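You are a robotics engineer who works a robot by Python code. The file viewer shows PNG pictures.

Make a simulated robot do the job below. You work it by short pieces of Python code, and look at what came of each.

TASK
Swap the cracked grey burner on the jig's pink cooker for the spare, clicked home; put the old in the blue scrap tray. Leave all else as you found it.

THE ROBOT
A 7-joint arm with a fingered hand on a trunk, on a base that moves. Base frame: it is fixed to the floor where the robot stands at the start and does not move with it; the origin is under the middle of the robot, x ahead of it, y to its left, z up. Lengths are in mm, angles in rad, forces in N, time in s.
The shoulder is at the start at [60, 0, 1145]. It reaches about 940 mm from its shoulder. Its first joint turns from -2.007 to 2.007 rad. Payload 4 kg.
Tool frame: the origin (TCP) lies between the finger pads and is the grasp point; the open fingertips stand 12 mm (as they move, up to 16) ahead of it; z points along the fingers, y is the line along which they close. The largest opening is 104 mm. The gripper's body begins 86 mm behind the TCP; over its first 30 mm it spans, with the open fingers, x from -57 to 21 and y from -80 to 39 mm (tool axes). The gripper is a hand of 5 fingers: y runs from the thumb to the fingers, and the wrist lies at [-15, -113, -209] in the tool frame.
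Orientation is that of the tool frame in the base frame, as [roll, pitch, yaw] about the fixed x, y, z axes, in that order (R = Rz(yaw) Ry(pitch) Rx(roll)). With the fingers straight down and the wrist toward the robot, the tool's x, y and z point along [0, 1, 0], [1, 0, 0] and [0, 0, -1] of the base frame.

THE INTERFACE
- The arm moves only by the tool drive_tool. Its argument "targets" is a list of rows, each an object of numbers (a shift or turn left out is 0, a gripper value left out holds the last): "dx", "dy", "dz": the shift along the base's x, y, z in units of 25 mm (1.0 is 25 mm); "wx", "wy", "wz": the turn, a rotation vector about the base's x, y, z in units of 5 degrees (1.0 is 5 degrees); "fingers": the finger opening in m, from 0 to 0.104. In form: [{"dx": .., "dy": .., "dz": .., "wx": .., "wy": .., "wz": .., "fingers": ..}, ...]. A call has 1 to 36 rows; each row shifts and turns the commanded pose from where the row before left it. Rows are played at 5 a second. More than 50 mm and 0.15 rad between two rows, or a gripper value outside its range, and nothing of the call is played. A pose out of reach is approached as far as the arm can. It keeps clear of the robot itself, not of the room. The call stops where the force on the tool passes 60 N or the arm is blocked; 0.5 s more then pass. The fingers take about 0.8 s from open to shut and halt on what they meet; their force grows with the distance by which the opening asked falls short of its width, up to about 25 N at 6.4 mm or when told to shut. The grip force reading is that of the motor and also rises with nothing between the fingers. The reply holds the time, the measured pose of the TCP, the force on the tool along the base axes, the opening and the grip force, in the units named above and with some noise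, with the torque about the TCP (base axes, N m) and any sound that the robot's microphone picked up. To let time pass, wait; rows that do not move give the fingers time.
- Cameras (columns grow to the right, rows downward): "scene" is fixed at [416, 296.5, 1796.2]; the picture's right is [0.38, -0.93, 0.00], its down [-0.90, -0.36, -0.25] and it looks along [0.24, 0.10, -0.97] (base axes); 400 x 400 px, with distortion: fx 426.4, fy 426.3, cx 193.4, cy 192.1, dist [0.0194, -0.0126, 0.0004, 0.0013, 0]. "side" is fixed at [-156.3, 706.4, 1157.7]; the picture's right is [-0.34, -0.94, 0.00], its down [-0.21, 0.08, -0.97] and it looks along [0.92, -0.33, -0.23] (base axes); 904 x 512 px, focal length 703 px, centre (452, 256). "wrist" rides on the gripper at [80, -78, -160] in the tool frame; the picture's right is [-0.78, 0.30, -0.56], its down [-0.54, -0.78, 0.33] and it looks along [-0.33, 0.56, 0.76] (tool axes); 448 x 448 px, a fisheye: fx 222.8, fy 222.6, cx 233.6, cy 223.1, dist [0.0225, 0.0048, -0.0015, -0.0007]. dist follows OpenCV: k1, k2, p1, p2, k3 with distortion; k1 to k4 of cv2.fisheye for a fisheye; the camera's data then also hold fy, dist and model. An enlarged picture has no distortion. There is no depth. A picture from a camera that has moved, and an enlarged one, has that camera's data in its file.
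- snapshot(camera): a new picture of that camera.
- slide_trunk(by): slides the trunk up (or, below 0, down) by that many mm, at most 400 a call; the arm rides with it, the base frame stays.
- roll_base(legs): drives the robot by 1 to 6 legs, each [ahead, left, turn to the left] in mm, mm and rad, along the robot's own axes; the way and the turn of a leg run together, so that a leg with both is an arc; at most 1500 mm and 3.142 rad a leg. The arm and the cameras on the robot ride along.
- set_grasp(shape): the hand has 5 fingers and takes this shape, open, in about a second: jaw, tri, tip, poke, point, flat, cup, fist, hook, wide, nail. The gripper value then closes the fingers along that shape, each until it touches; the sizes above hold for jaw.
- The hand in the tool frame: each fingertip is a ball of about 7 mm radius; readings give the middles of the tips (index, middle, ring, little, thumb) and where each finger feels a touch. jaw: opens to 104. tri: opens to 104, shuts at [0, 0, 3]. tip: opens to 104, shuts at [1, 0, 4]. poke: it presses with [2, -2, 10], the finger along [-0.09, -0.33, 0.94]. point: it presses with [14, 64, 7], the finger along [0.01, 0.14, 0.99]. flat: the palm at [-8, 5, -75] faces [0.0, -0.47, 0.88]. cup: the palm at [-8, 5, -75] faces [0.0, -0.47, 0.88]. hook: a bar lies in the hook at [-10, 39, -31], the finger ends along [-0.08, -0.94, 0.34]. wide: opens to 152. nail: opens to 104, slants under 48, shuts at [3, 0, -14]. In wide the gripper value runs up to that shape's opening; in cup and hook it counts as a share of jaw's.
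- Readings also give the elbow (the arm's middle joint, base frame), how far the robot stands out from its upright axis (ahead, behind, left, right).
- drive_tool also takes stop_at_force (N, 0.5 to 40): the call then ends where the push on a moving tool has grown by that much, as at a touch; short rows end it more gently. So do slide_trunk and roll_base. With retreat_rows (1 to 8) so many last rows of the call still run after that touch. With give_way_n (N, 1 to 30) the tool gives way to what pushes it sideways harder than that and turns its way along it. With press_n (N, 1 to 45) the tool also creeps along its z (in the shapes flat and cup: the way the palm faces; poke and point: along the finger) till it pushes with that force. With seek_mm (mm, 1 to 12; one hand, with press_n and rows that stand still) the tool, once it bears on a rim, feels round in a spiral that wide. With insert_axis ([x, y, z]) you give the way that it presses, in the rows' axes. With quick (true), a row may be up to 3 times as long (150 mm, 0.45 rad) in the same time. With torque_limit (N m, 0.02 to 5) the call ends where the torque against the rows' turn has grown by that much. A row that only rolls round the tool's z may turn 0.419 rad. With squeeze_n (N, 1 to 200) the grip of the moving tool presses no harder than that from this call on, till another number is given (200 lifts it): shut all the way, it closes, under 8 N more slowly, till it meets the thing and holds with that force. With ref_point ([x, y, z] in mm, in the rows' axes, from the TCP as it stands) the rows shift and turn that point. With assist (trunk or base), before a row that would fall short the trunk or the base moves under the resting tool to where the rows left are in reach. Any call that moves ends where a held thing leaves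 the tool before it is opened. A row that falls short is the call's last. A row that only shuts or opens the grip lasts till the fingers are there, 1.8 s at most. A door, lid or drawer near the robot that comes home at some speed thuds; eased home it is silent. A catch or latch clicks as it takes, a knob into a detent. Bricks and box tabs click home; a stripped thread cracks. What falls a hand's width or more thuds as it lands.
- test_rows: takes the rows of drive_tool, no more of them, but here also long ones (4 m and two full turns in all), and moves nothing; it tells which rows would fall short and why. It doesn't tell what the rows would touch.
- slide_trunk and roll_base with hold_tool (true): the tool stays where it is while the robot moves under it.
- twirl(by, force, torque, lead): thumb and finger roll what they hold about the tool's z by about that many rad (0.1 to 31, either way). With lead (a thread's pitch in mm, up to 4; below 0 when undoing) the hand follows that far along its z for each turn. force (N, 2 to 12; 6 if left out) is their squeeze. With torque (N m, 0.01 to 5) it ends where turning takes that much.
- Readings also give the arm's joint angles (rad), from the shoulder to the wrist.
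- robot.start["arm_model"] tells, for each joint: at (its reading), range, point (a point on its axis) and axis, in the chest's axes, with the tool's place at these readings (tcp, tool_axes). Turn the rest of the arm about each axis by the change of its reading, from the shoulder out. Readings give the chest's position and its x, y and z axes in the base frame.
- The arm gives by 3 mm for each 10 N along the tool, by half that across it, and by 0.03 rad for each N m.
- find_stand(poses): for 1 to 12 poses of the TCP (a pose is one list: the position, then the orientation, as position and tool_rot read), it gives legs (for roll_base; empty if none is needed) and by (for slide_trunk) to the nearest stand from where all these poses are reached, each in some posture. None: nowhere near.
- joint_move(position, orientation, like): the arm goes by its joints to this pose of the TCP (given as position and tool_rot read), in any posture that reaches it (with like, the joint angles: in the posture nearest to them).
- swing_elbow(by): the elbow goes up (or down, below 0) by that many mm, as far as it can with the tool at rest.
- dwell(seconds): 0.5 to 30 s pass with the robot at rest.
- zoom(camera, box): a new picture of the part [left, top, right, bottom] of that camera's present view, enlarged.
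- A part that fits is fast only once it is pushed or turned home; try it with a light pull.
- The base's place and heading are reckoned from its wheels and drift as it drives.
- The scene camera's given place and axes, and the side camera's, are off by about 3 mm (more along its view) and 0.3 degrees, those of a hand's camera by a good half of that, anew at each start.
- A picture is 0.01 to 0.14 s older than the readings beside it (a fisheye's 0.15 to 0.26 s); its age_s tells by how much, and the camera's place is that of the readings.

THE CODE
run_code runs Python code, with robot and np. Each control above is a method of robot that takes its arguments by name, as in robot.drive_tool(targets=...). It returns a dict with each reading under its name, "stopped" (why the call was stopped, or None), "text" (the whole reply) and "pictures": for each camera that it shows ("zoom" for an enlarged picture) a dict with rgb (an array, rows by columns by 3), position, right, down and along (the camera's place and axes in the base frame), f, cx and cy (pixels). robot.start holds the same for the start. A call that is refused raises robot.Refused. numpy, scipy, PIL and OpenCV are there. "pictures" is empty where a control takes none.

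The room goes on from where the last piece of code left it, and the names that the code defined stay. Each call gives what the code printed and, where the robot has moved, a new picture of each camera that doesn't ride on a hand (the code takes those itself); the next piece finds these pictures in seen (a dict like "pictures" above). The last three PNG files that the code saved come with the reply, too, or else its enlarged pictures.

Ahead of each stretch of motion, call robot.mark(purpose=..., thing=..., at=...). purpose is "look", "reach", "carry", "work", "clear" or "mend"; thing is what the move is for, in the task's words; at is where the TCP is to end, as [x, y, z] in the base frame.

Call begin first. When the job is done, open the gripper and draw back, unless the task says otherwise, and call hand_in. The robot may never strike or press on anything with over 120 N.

Request:
begin()

```text
The code runs in /workdir/runs/start0.
clock: 0.0
position: [551.0, 54.7, 1026.1]
tool_rot: [-3.139, -0.001, 1.572]
wrist_force: [-0.5, 0.0, 0.4]
wrist_torque: [0.02, -0.02, -0.03]
gripper_width: 103.9
grasp_force: 0.1
shape: jaw
fingertips: [[6.2, 57.7, 3.7], [-12.4, 59.1, 4.1], [-28.2, 59.2, -0.3], [-42.6, 56.6, -18.7], [-0.5, -59.0, 1.7]]
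joint angles: [-0.03, 0.354, 0.087, 1.96, -0.461, 0.206, 0.522]
elbow: [183.7, 1.7, 1471.9]
trunk travel left (down, up): [-725.0, 265.0]
robot x, y, heading: [-3.1, -0.5, 0.001]
stands out: [628.0, 276.0, 276.0, 276.0]
chest position: [1.9, 0.5, 1145.0]
chest axes: [[1.0, 0.0, -0.0013], [0.0, 1.0, -0.0008], [0.0013, 0.0008, 1.0]]
at 0 s; pictures: scene, side
```

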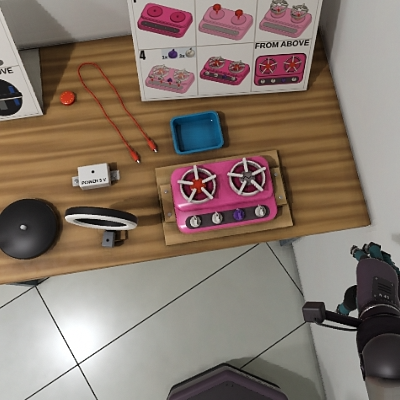

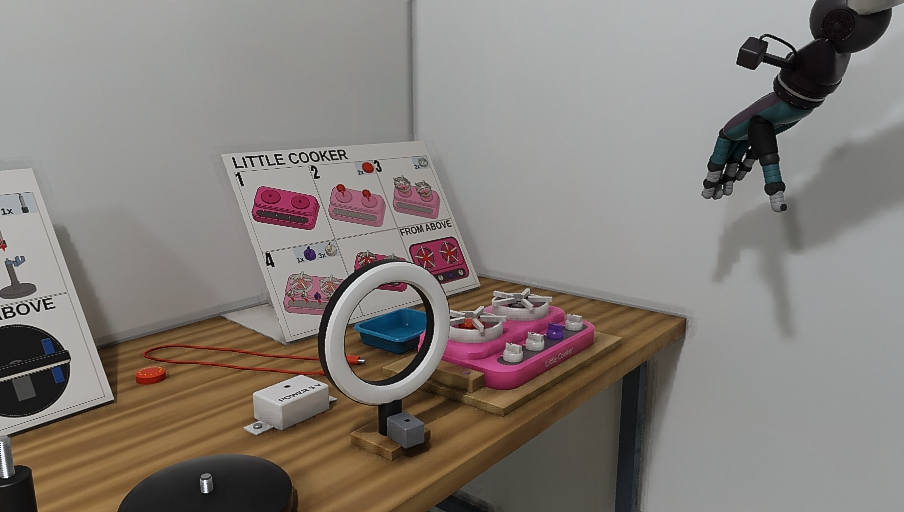

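```python
from PIL import Image
import cv2
def sv(p,name): Image.fromarray(p['rgb']).save(name)
print(robot.start.keys())
print(robot.start['arm_model'])
z1=robot.zoom(camera='scene',box=[160,135,300,255])['pictures']['zoom']; sv(z1,'z1.png')
z2=robot.zoom(camera='side',box=[220,130,500,350])['pictures']['zoom']; sv(z2,'z2.png')
z3=robot.zoom(camera='side',box=[430,270,610,400])['pictures']['zoom']; sv(z3,'z3.png')
for z in (z1,z2,z3): print({k:(v if k!='rgb' else v.shape) for k,v in z.items()})
```

```text
dict_keys(['stopped', 'text', 'clock', 'position', 'tool_rot', 'wrist_force', 'wrist_torque', 'gripper_width', 'grasp_force', 'shape', 'fingertips', 'joint angles', 'elbow', 'trunk travel left (down, up)', 'robot x, y, heading', 'stands out', 'chest position', 'chest axes', 'pictures', 'arm_model'])
{'at': [-0.02897, 0.3536, 0.08709, 1.96035, -0.46042, 0.20525, 0.52238], 'range': [[-1.95477, 1.95477], [-0.31416, 2.70526], [-2.56563, 2.56563], [0.03491, 2.6529], [-2.86234, 2.86234], [-2.00713, 2.00713], [-3.00197, 3.00197]], 'point': [[58.7, -0.8, -99.8], [58.6, -0.9, 0.2], [94.8, 0.1, 98.7], [179.3, 2.4, 328.7], [261.2, 13.8, 253.1], [435.2, 38.1, 92.6], [477.4, 38.2, 36.8]], 'axis': [[0.0013, 0.0008, -1.0], [-0.0289, 0.9996, 0.0007], [0.345, 0.0093, 0.9386], [-0.1104, 0.9934, 0.0308], [0.7312, 0.1022, -0.6745], [-0.3981, 0.8668, -0.3003], [0.603, 0.0006, -0.7977]], 'slides': [False, False, False, False, False, False, False], 'tcp': [549.0, 53.3, -116.4], 'tool_axes': [[-0.0001, 1.0, 0.0007], [1.0, 0.0001, 0.0015], [0.0015, 0.0007, -1.0]]}
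{'position': array([ 416. ,  296.5, 1796.2]), 'right': array([ 0.375, -0.927,  0.   ]), 'down': array([-0.8967, -0.3627, -0.2536]), 'along': array([ 0.2351,  0.0951, -0.9673]), 'f': 1220.2, 'cx': 95.4, 'cy': 191.6, 'age_s': 0.072, 'rgb': (400, 400, 3)}
{'position': array([-156.3,  706.4, 1157.7]), 'right': array([-0.3436, -0.9391,  0.    ]), 'down': array([-0.2116,  0.0774, -0.9743]), 'along': array([ 0.915 , -0.3347, -0.2254]), 'f': 1636.9, 'cx': 666.1, 'cy': 293.2, 'age_s': 0.097, 'rgb': (512, 904, 3)}
{'position': array([-156.3,  706.4, 1157.7]), 'right': array([-0.3436, -0.9391,  0.    ]), 'down': array([-0.2116,  0.0774, -0.9743]), 'along': array([ 0.915 , -0.3347, -0.2254]), 'f': 2770.1, 'cx': 184.2, 'cy': -55.1, 'age_s': 0.097, 'rgb': (512, 904, 3)}
at 0 s; pictures: z1.png, z2.png, z3.png
```

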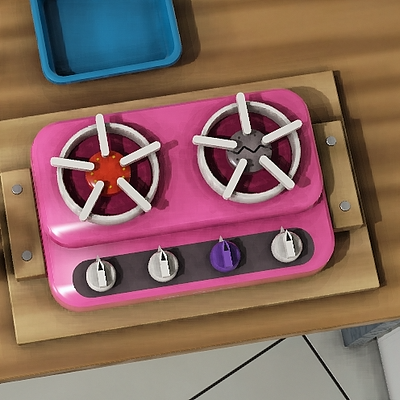

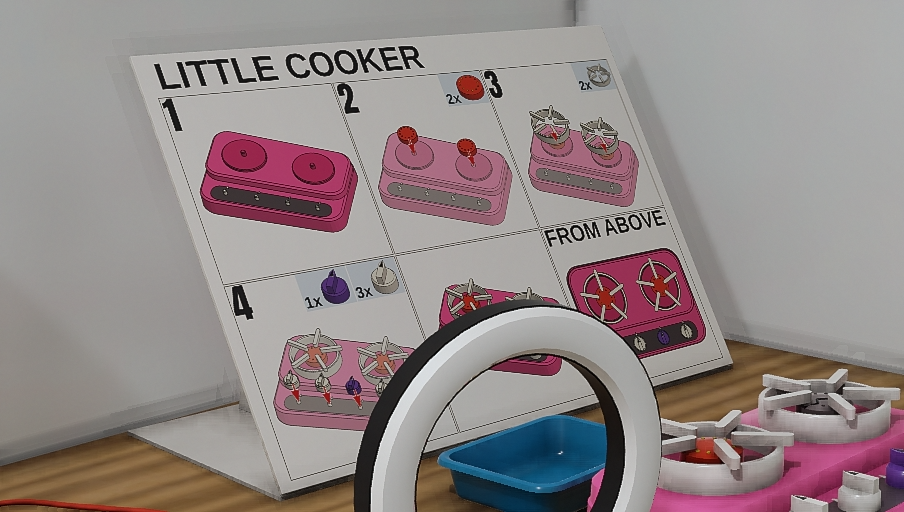

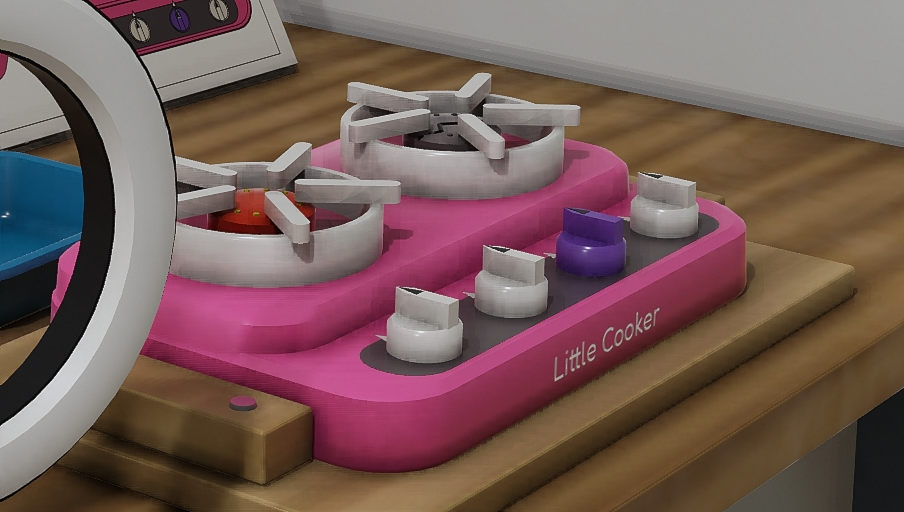

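```python
z1=robot.zoom(camera='side',box=[310,150,450,230])['pictures']['zoom']; sv(z1,'z1.png')
z2=robot.zoom(camera='scene',box=[190,0,320,100])['pictures']['zoom']; sv(z2,'z2.png')
z3=robot.zoom(camera='scene',box=[215,145,281,211])['pictures']['zoom']; sv(z3,'z3.png')
for z,n in ((z2,'z2.png'),(z3,'z3.png')): Image.fromarray(z['rgb']).resize((900,900),Image.LANCZOS).save(n)
```

```text
at 0 s; pictures: z1.png, z2.png, z3.png
```

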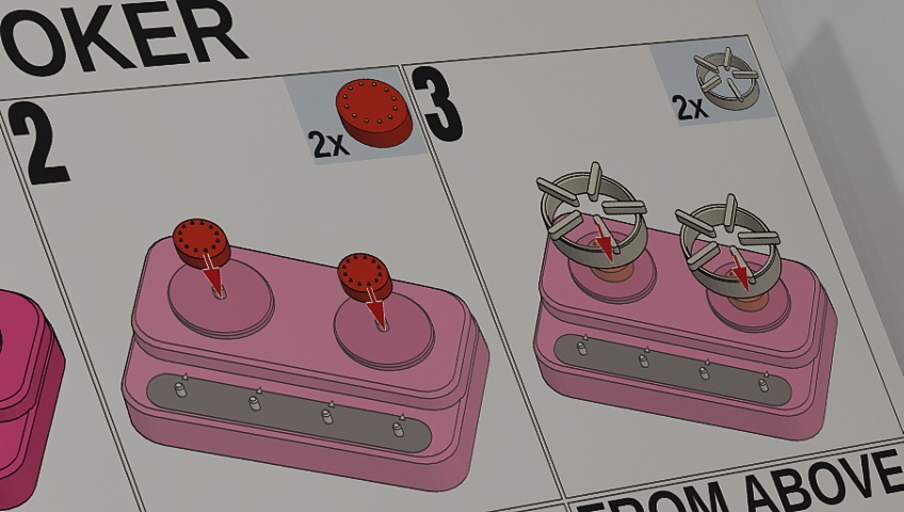

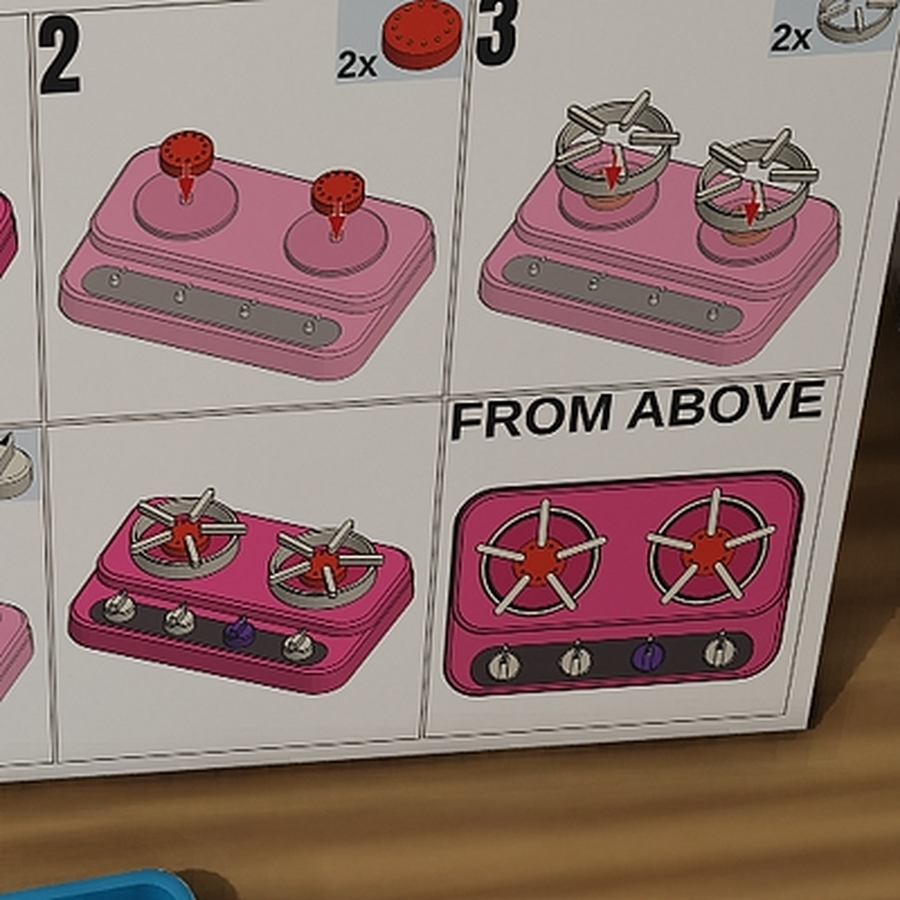

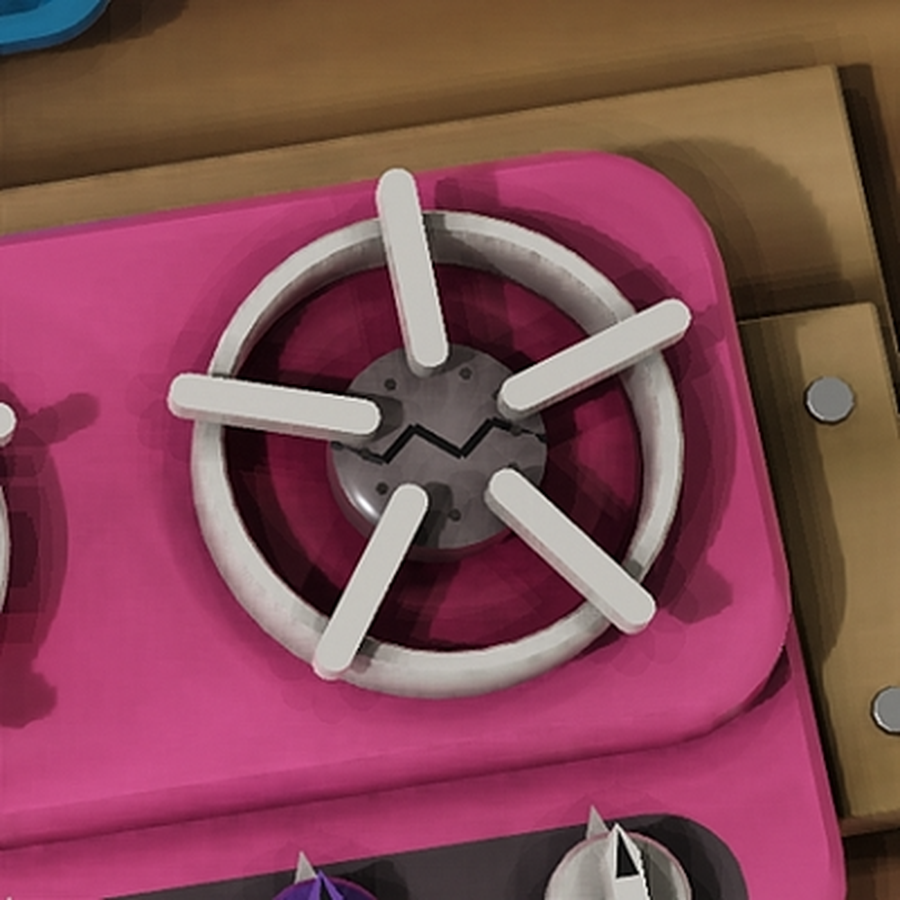

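```python
def ray(p,u,v):
    d=np.array(p['along'])+np.array(p['right'])*(u-p['cx'])/p['f']+np.array(p['down'])*(v-p['cy'])/p['f']
    return np.array(p['position'],float),d/np.linalg.norm(d)
def tri(*rays):
    A=np.zeros((3,3));b=np.zeros(3)
    for o,d in rays:
        M=np.eye(3)-np.outer(d,d);A+=M;b+=M@o
    x=np.linalg.solve(A,b)
    return x,[float(np.linalg.norm(np.cross(x-o,d))) for o,d in rays]
def onz(p,u,v,z):
    o,d=ray(p,u,v);return o+d*(z-o[2])/d[2]
def proj(p,X):
    X=np.atleast_2d(X)-p['position'];z=X@p['along']
    return np.stack([p['cx']+p['f']*(X@p['right'])/z,p['cy']+p['f']*(X@p['down'])/z],-1)
def up(p,s):
    q=dict(p);h,w=p['rgb'].shape[:2]
    q['rgb']=np.array(Image.fromarray(p['rgb']).resize((int(w*s),int(h*s)),Image.LANCZOS))
    q['f']=p['f']*s;q['cx']=(p['cx']+.5)*s-.5;q['cy']=(p['cy']+.5)*s-.5
    return q
def Z(cam,box,name=None,s=None):
    p=robot.zoom(camera=cam,box=box)['pictures']['zoom']
    if s is None: s=1 if cam=='side' else 2
    p=up(p,s)
    if name: sv(p,name)
    return p
gS=up(z3,2.25)
gD=Z('side',[475,275,565,326],'z1.png')
sS=Z('scene',[38,68,98,128],'z2.png')
sD=Z('side',[110,352,195,400],'z3.png')
```

```text
at 0 s; pictures: z1.png, z2.png, z3.png
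```

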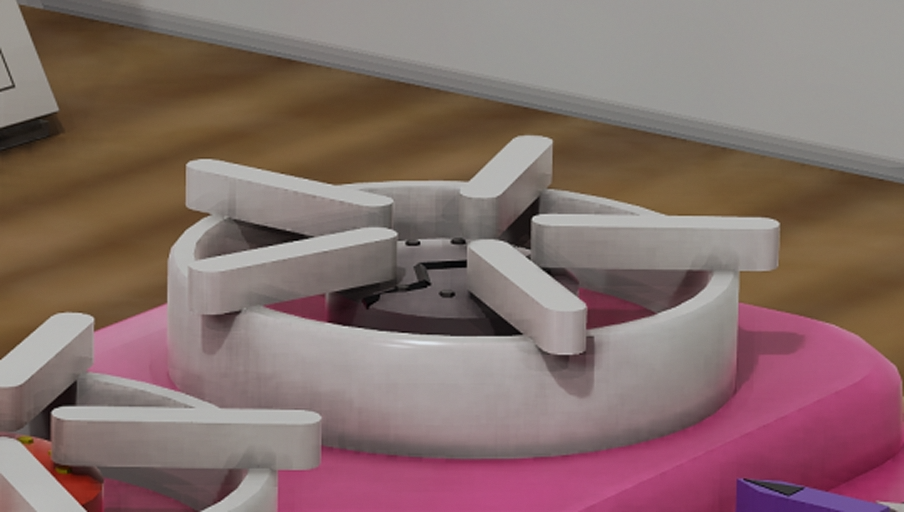

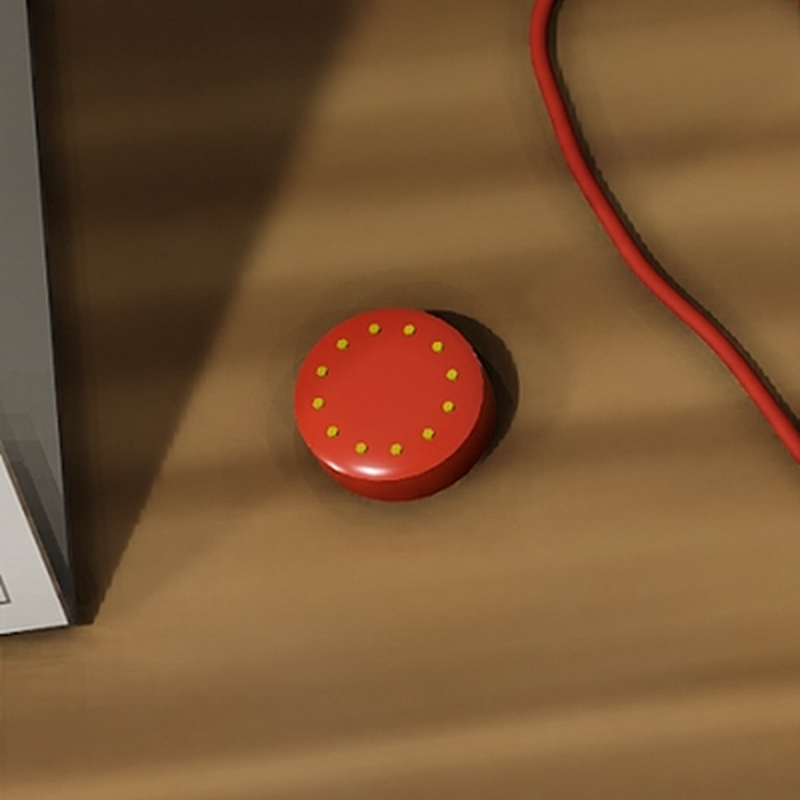

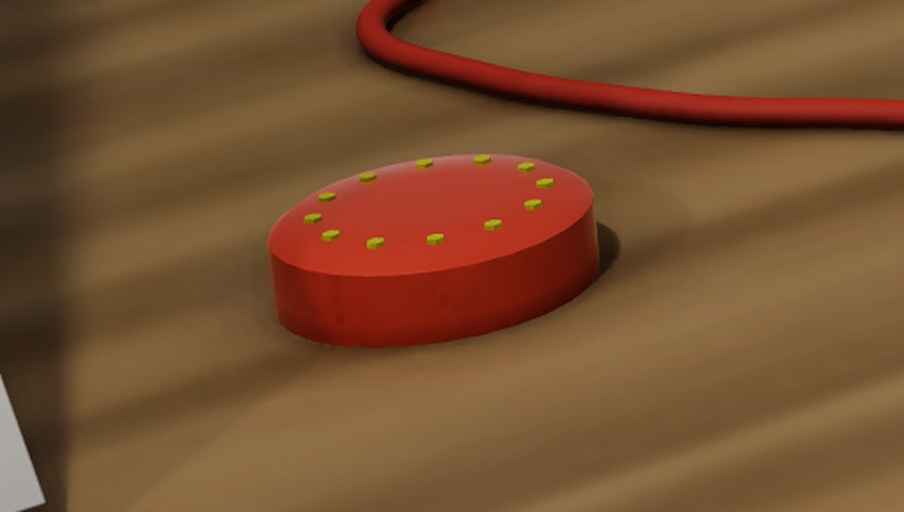

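```python
np.set_printoptions(precision=1,suppress=True)
S=dict(Ao=(397,185),Ai=(430,350),Bo=(673,316),Bi=(515,393),Co=(637,608),Ci=(505,485),Do=(332,660),Di=(411,501),Eo=(186,391),Ei=(364,416))
D=dict(Ao=(205,164),Ai=(375,201),Bo=(534,141),Bi=(479,189),Co=(760,223),Ci=(550,219),Do=(567,305),Di=(487,245),Eo=(208,265),Ei=(378,233))
P={}
for k in S:
    P[k],e=tri(ray(gS,*S[k]),ray(gD,*D[k]));print(k,P[k],np.array(e))
c=np.mean(list(P.values()),0);print(c)
for k in P: print(k,np.linalg.norm((P[k]-c)[:2]).round(1),np.degrees(np.arctan2(*(P[k]-c)[1::-1])).round(1))
sp,e=tri(ray(sS,385,388),ray(sD,429,199));print('spare top',sp,e)
print('spare dia',np.linalg.norm(onz(sD,269,250,sp[2]-3)-onz(sD,595,196,sp[2]-3)), np.linalg.norm(sp-sD['position'])/sD['f'], np.linalg.norm(sp-sS['position'])/sS['f'])
print('grate px',np.linalg.norm(c-gD['position'])/gD['f'],np.linalg.norm(c-gS['position'])/gS['f'])
tS=Z('scene',[155,95,245,185],'z1.png')
tD=Z('side',[340,290,470,364],'z2.png')
w=robot.snapshot(camera='wrist')['pictures']['wrist'];sv(up(w,2),'z3.png')
print({k:v for k,v in w.items() if k!='rgb'})
```

```text
Ao [755.2 307.6 875.3] [2.3 2.3]
Ai [730.1 292.3 875. ] [2.6 2.6]
Bo [750.7 257.  875. ] [2.6 2.6]
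Bi [728.1 276.8 875.8] [2.5 2.5]
Co [701.2 245.6 874.9] [2.5 2.5]
Ci [712.8 272.9 875.1] [2.5 2.5]
Do [674.3 289.1 875.1] [2.3 2.3]
Di [704.6 286.5 874.9] [2.3 2.3]
Eo [708.4 327.5 875.2] [2.3 2.3]
Ei [715.3 298.6 874.9] [2.5 2.5]
[718.1 285.4 875.1]
Ao 43.3 30.9
Ai 13.9 30.0
Bo 43.3 -41.1
Bi 13.2 -40.7
Co 43.2 -113.0
Ci 13.6 -112.8
Do 43.9 175.2
Di 13.5 175.3
Eo 43.3 103.0
Ei 13.5 101.8
spare top [764.2 780.2 814.6] [1.8083677335698458, 1.8083677335699364]
spare dia 36.070746387926505 0.13169805619237152 0.20175235090079552
grate px 0.14314642333659341 0.16667039635378073
{'position': array([ 474.9,  135.7, 1186.8]), 'right': array([ 0.3, -0.8,  0.6]), 'down': array([-0.8, -0.5, -0.3]), 'along': array([ 0.6, -0.3, -0.8]), 'f': 222.8, 'cx': 233.6, 'cy': 223.1, 'fy': 222.6, 'dist': array([ 0.,  0., -0., -0.]), 'model': 'fisheye', 'age_s': 0.221}
at 0 s; pictures: z1.png, z2.png, z3.png
```

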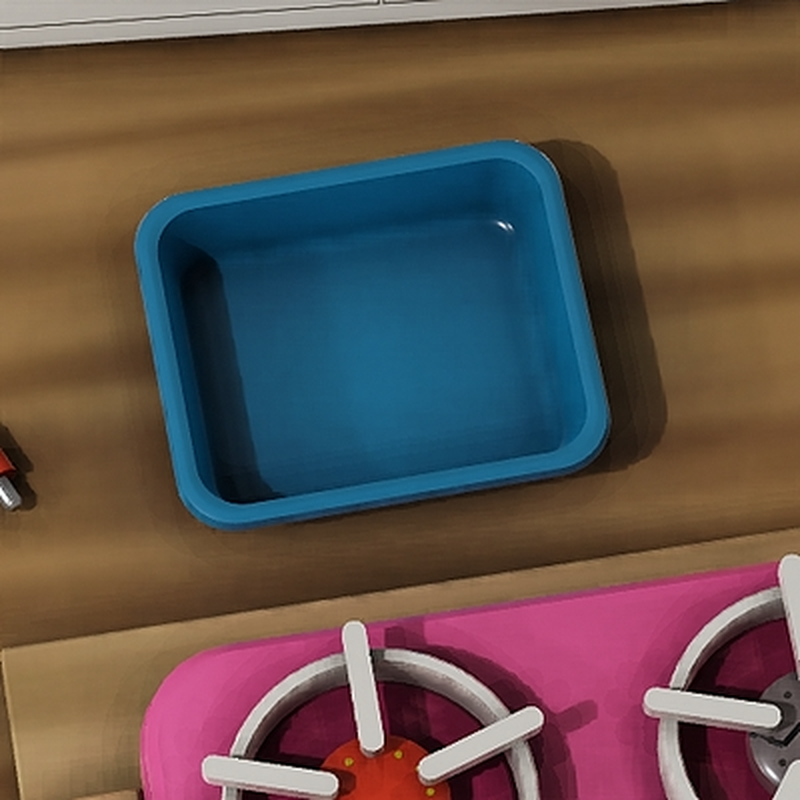

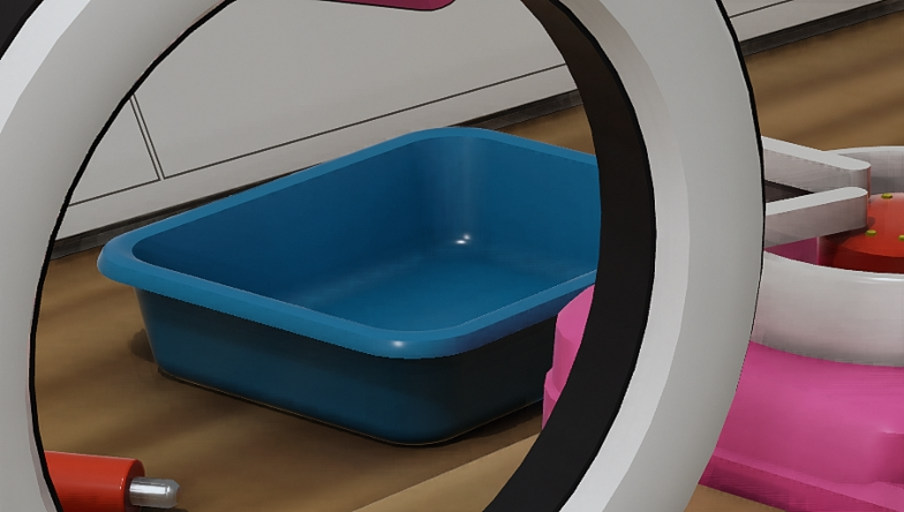

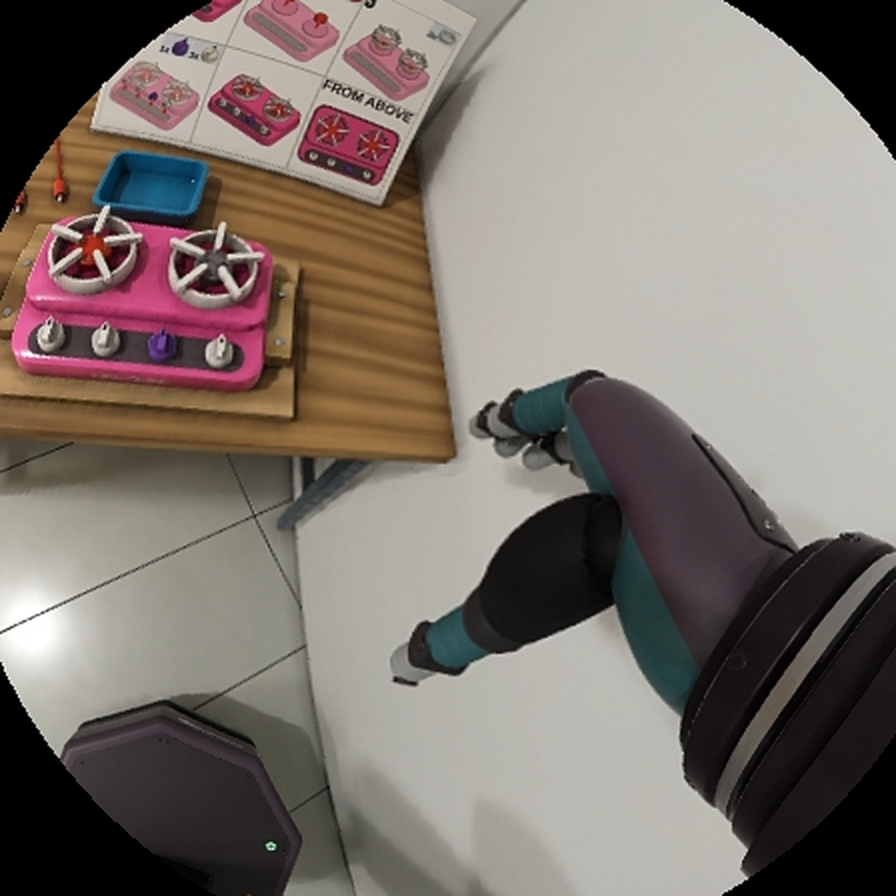

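```python
np.set_printoptions(precision=2,suppress=True)
full=robot.zoom(camera='scene',box=[0,0,400,400])['pictures']['zoom']
fullD=robot.snapshot(camera='side')['pictures']['side']
def topdown(p,z,x0,x1,y0,y1,s=1.0,grid=50):
    xs=np.arange(x1,x0,-1/s);ys=np.arange(y1,y0,-1/s)
    X,Y=np.meshgrid(xs,ys,indexing='ij')
    uv=proj(p,np.stack([X.ravel(),Y.ravel(),np.full(X.size,z)],1)).reshape(*X.shape,2).astype(np.float32)
    im=cv2.remap(p['rgb'],uv[...,0],uv[...,1],cv2.INTER_CUBIC).copy()
    if grid:
        for x in range(int(np.ceil(x0/grid)*grid),int(x1),grid):
            r=int((x1-x)*s);im[r,::4]=(0,255,255);cv2.putText(im,str(x),(0,r),0,.4,(255,255,0))
        for y in range(int(np.ceil(y0/grid)*grid),int(y1),grid):
            r=int((y1-y)*s);im[::4,r]=(0,255,255);cv2.putText(im,str(y),(r,12),0,.4,(255,255,0))
    return im
Image.fromarray(topdown(full,801,250,1150,-100,950,1,100)).save('z1.png')
# tray corners
for a,b in (((150,205),(110,258)),((540,150),(445,130)),((205,510),(405,345))):
    print('tray',tri(ray(tS,*a),ray(tD,*b)))
# ring light top
rS=Z('scene',[55,180,155,280],'z2.png')
rD=Z('side',[260,250,560,470],'z3.png')
```

```text
Traceback (most recent call last):
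  File "code5", line 15, in <module>
    Image.fromarray(topdown(full,801,250,1150,-100,950,1,100)).save('z1.png')
                    ~~~~~~~^^^^^^^^^^^^^^^^^^^^^^^^^^^^^^^^^^
  File "code5", line 13, in topdown
    r=int((y1-y)*s);im[::4,r]=(0,255,255);cv2.putText(im,str(y),(r,12),0,.4,(255,255,0))
                    ~~^^^^^^^
IndexError: index 1050 is out of bounds for axis 1 with size 1050
at 0 s; pictures: 014_zoom.png
```

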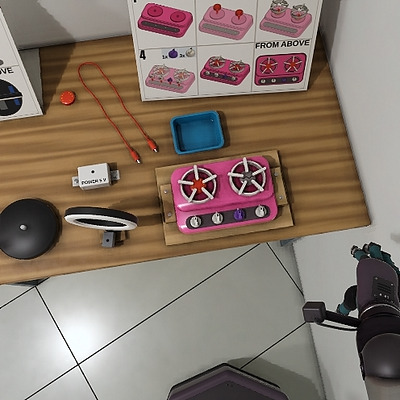

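```python
Image.fromarray(topdown(full,801,251,1150,-99,950,1,100)).save('z1.png')
for a,b in (((150,205),(110,258)),((540,150),(445,130)),((205,510),(405,345))):
    print('tray',tri(ray(tS,*a),ray(tD,*b)))
rS=Z('scene',[55,180,155,280],'z2.png')
rD=Z('side',[260,250,660,470],'z3.png')
```

```text
tray (array([804.13, 507.79, 828.36]), [3.804482126646509, 3.8044821266465476])
tray (array([860.55, 416.01, 829.24]), [1.454569694086623, 1.454569694086806])
tray (array([728.58, 462.28, 828.12]), [0.902749588278039, 0.9027495882780471])
at 0 s; pictures: z1.png, z2.png, z3.png
```

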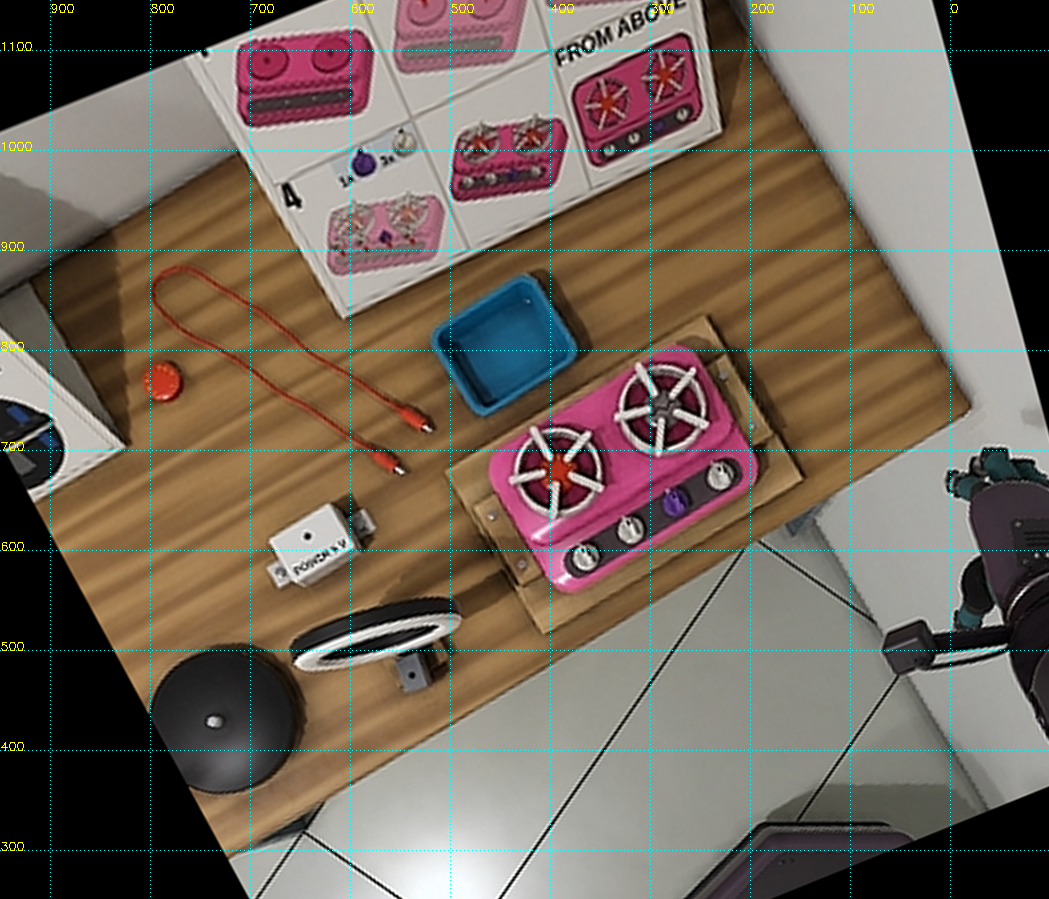

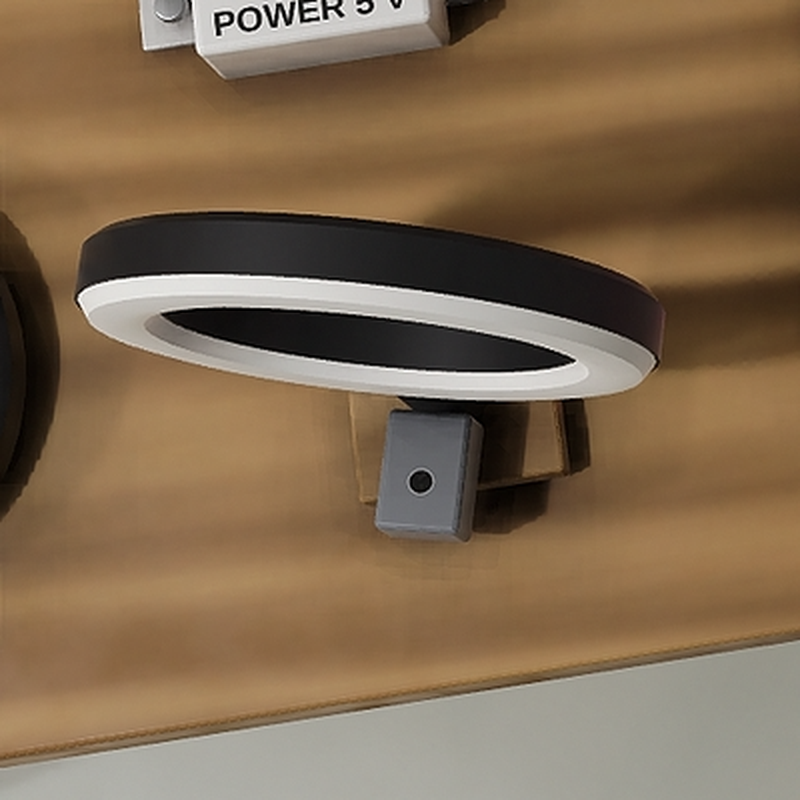

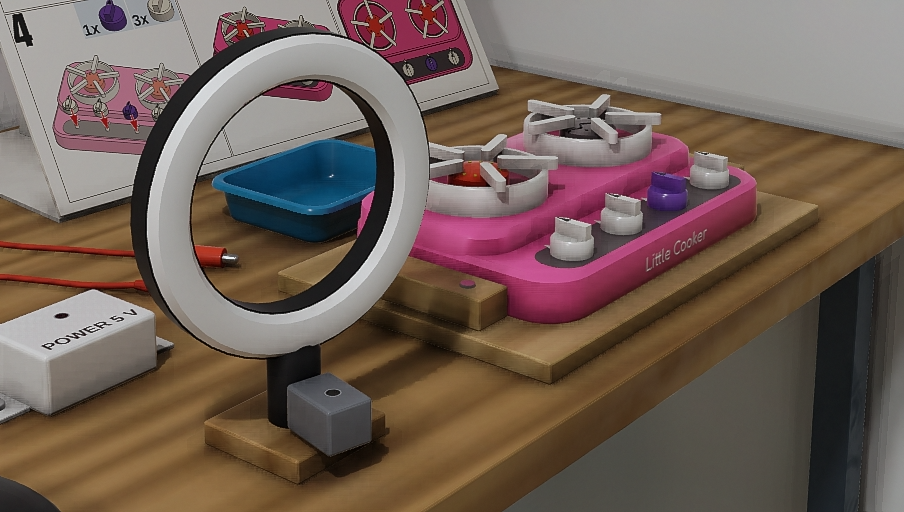

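```python
from scipy.spatial.transform import Rotation as Rot
def Rpsi(psi):
    a=np.radians(psi);y=np.array([np.cos(a),np.sin(a),0]);z=np.array([0,0,-1.]);return np.stack([np.cross(y,z),y,z],1)
def rpy(R): return list(Rot.from_matrix(R).as_euler('xyz'))
poses=[[718,285,860]+rpy(Rpsi(31)),[883,297,810]+rpy(Rpsi(31)),[795,440,815]+rpy(Rpsi(31)),[764,780,810]+rpy(Rpsi(45)),[764,780,900]+rpy(Rpsi(45))]
print(robot.find_stand(poses=poses)['text'])
def circ(c,r,z,n=90):
    a=np.linspace(0,2*np.pi,n);return np.stack([c[0]+r*np.cos(a),c[1]+r*np.sin(a),np.full(n,z)],1)
def over(p,curves,name,pj=None):
    im=p['rgb'].copy()
    for C in curves:
        for u,v in (pj or proj)(p,C):
            if abs(u)<5000 and abs(v)<5000: cv2.circle(im,(int(round(u)),int(round(v))),1,(0,255,0),-1)
    Image.fromarray(im).save(name)
def atdist(p,u,v,X):
    o,d=ray(p,u,v);t=((X-o)[:2]@d[:2])/(d[:2]@d[:2]);return o+d*t
spD=atdist(sD,429,199,sp);print(spD)
over(sD,[circ(spD,18,812.2),circ(spD,18,802)],'z1.png')
uv=proj(gD,c)[0]; cD=atdist(gD,453,uv[1],c);print(cD)
over(gD,[circ(cD,40.5,851),circ(cD,38.5,868.5),circ(cD,18,864)],'z2.png')
print('ring light top',tri(ray(rS,370,245),ray(rD,290,28)))
print('leg foot',onz(full,30,282,0),onz(full,285,243,0))
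kS=Z('scene',[185,190,275,240]);kD=Z('side',[495,305,595,365],'z3.png')
for nm,uv in (('purple',(239,212)),('white r',(260.5,209))):
    print(nm,onz(full,*uv,862))
```

```text
legs: [[300.0, 300.0, 0.0]]
by: 0.0
[764.33 778.67 813.59]
[717.1  283.36 875.07]
ring light top (array([511.24, 528.01, 994.62]), [2.3186849169185377, 2.3186849169185795])
leg foot [246.07 954.1    0.  ] [791.76  34.02   0.  ]
purple [638.62 277.59 862.  ]
white r [663.05 235.46 862.  ]
at 0 s; pictures: scene, side, z1.png, z2.png, z3.png
```

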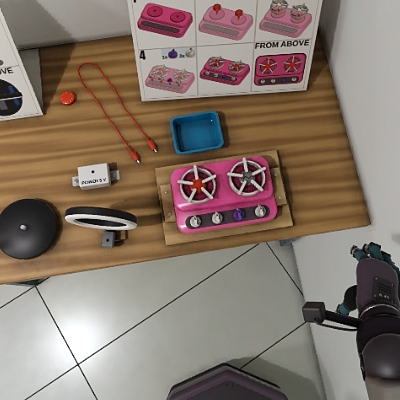

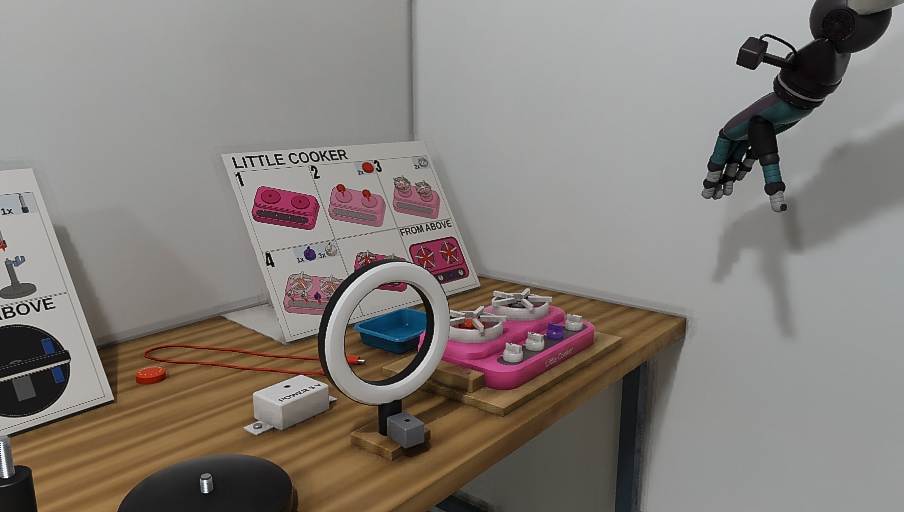

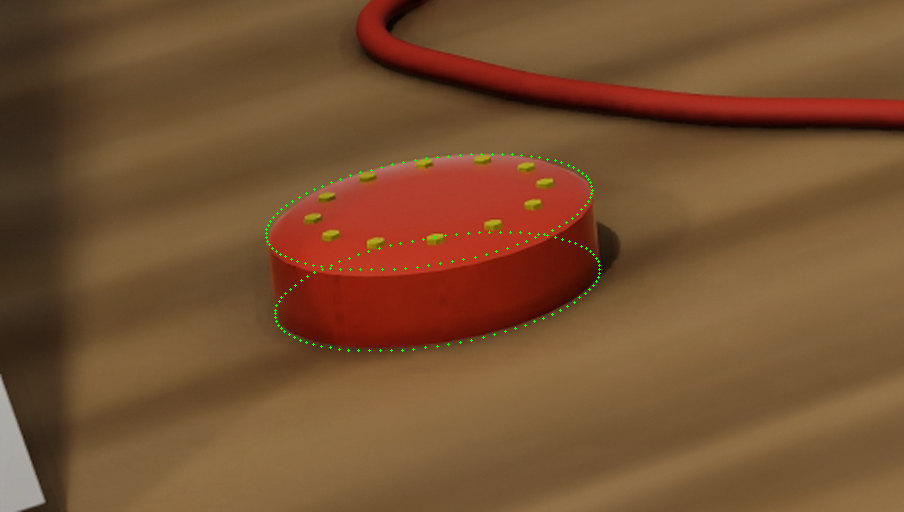

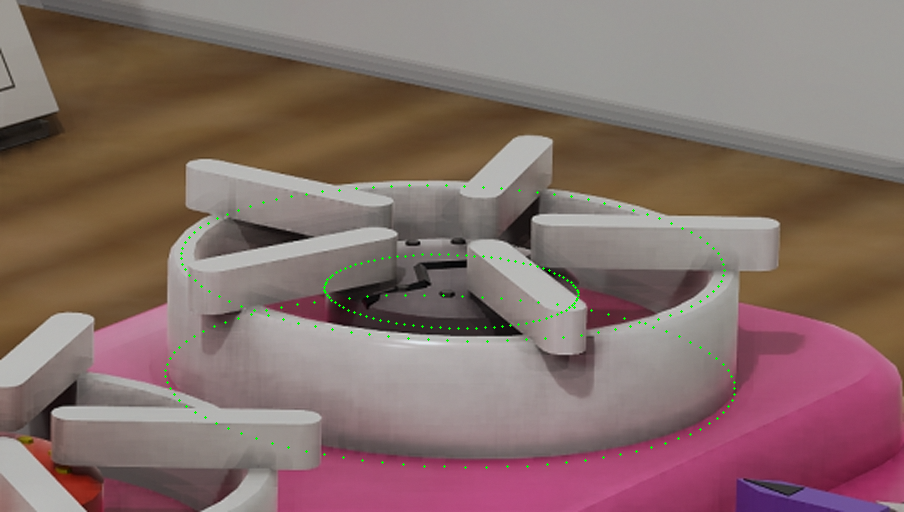

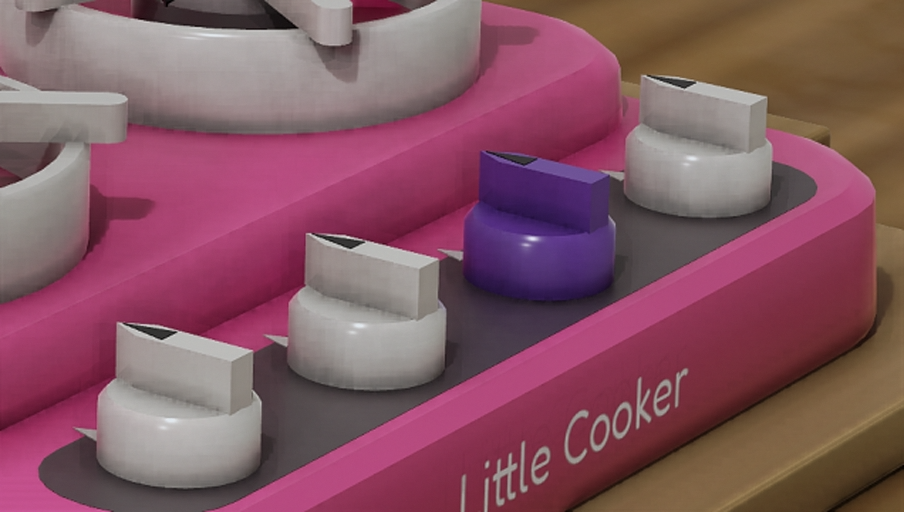

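```python
robot.mark(purpose='reach',thing='grate over the cracked grey burner',at=[718,285,864])
r=robot.set_grasp(shape='tri');print(r['text'])
r=robot.roll_base(legs=[[200,255,0]]);print(r['text'])
W1=robot.snapshot(camera='wrist')['pictures']['wrist'];sv(up(W1,2),'z1.png')
```

```text
clock: 0.9
position: [551.1, 55.1, 1026.5]
tool_rot: [-3.139, 0.001, 1.572]
wrist_force: [0.3, -1.1, -0.7]
wrist_torque: [-0.03, 0.0, 0.0]
gripper_width: 101.9
grasp_force: 0.0
shape: tri
fingertips: [[7.9, 57.9, 3.2], [-8.9, 59.1, 4.3], [-25.6, -8.0, -53.1], [-37.1, -8.8, -54.6], [-0.5, -59.0, 1.7]]
joint angles: [-0.031, 0.353, 0.087, 1.958, -0.461, 0.208, 0.524]
elbow: [183.7, 1.7, 1471.9]
trunk travel left (down, up): [-725.0, 265.0]
robot x, y, heading: [-3.1, -0.5, 0.001]
stands out: [628.0, 276.0, 276.0, 276.0]
chest position: [1.9, 0.5, 1145.0]
chest axes: [[1.0, 0.0, -0.0012], [0.0, 1.0, -0.0008], [0.0012, 0.0008, 1.0]]
clock: 3.2
position: [750.5, 303.2, 1027.9]
tool_rot: [-3.138, 0.001, 1.561]
wrist_force: [0.2, 0.8, 0.1]
wrist_torque: [0.01, 0.0, -0.01]
gripper_width: 101.9
grasp_force: 0.0
shape: tri
fingertips: [[8.6, 58.0, 2.7], [-8.9, 59.1, 4.3], [-25.4, -6.5, -54.7], [-37.3, -8.4, -60.3], [-0.3, -59.7, 2.1]]
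joint angles: [-0.026, 0.351, 0.089, 1.962, -0.459, 0.208, 0.52]
elbow: [378.1, 254.5, 1472.5]
trunk travel left (down, up): [-725.0, 265.0]
robot x, y, heading: [202.0, 256.7, -0.011]
stands out: [627.0, 276.0, 276.0, 276.0]
chest position: [200.1, 253.9, 1144.3]
chest axes: [[1.0, -0.0087, -0.0008], [0.0087, 1.0, -0.0002], [0.0008, 0.0002, 1.0]]
at 3 s; pictures: scene, side, z1.png
```

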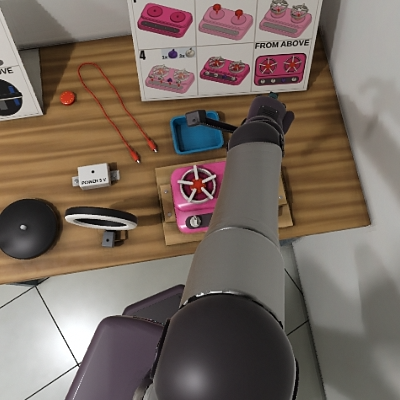

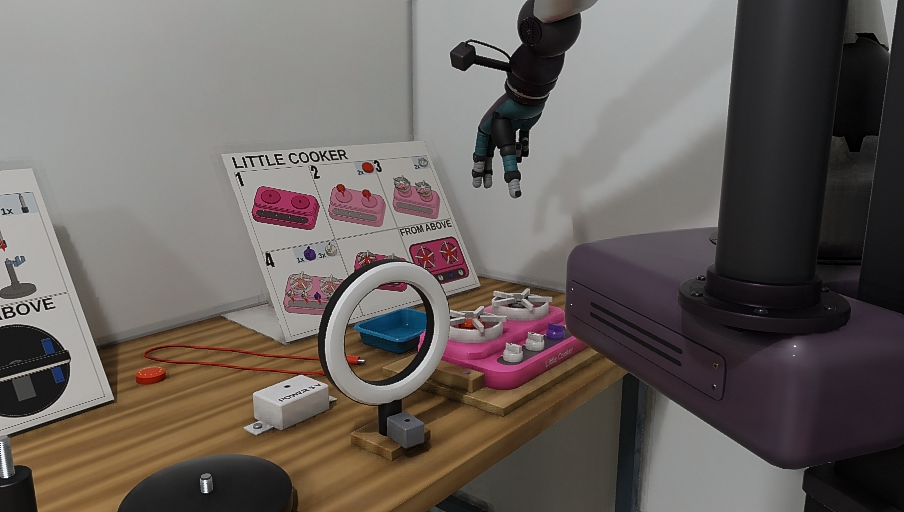

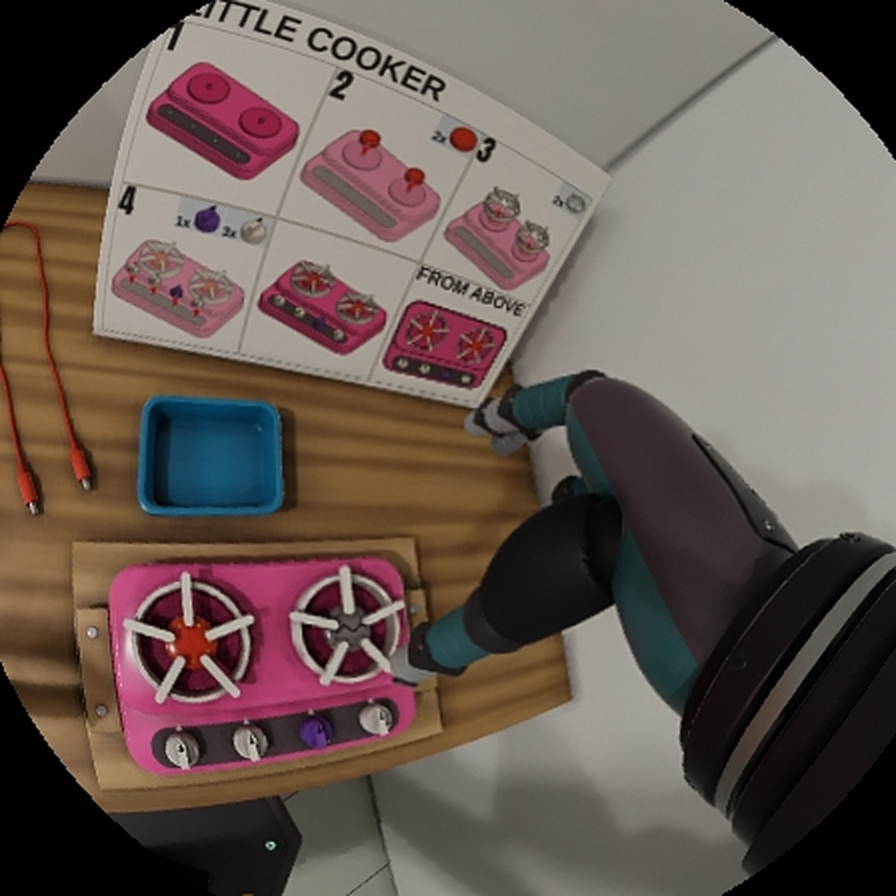

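```python
gW=Z('wrist',[135,272,215,352],'z1.png')
print({k:v for k,v in gW.items() if k!='rgb'})
print({k:proj(gW,P[k])[0].round(0) for k in P})
hD=Z('side',[450,130,570,210],'z2.png')
def Rof(r): return Rot.from_euler('xyz',r['tool_rot']).as_matrix()
tips=np.array(r['position'])+np.array(r['fingertips'])@Rof(r).T
print(tips,proj(hD,tips))
```

```text
{'position': array([ 674.9,  384.6, 1188.6]), 'right': array([ 0.29, -0.78,  0.56]), 'down': array([-0.78, -0.53, -0.33]), 'along': array([ 0.55, -0.34, -0.76]), 'f': 1895.0, 'cx': 1032.9, 'cy': -423.5, 'age_s': 0.218}
{'Ao': array([471.,  77.]), 'Ai': array([484., 266.]), 'Bo': array([719., 231.]), 'Bi': array([565., 317.]), 'Co': array([660., 564.]), 'Ci': array([543., 424.]), 'Do': array([329., 659.]), 'Di': array([442., 446.]), 'Eo': array([206., 315.]), 'Ei': array([405., 344.])}
[[ 808.57  311.23 1024.98]
 [ 809.49  293.72 1023.4 ]
 [ 743.95  277.92 1082.65]
 [ 741.95  266.04 1088.27]
 [ 690.79  303.48 1026.01]] [[251.27 352.19]
 [319.13 355.21]
 [506.51 117.79]
 [560.23  91.12]
 [499.12 412.94]]
at 3 s; pictures: z1.png, z2.png
```

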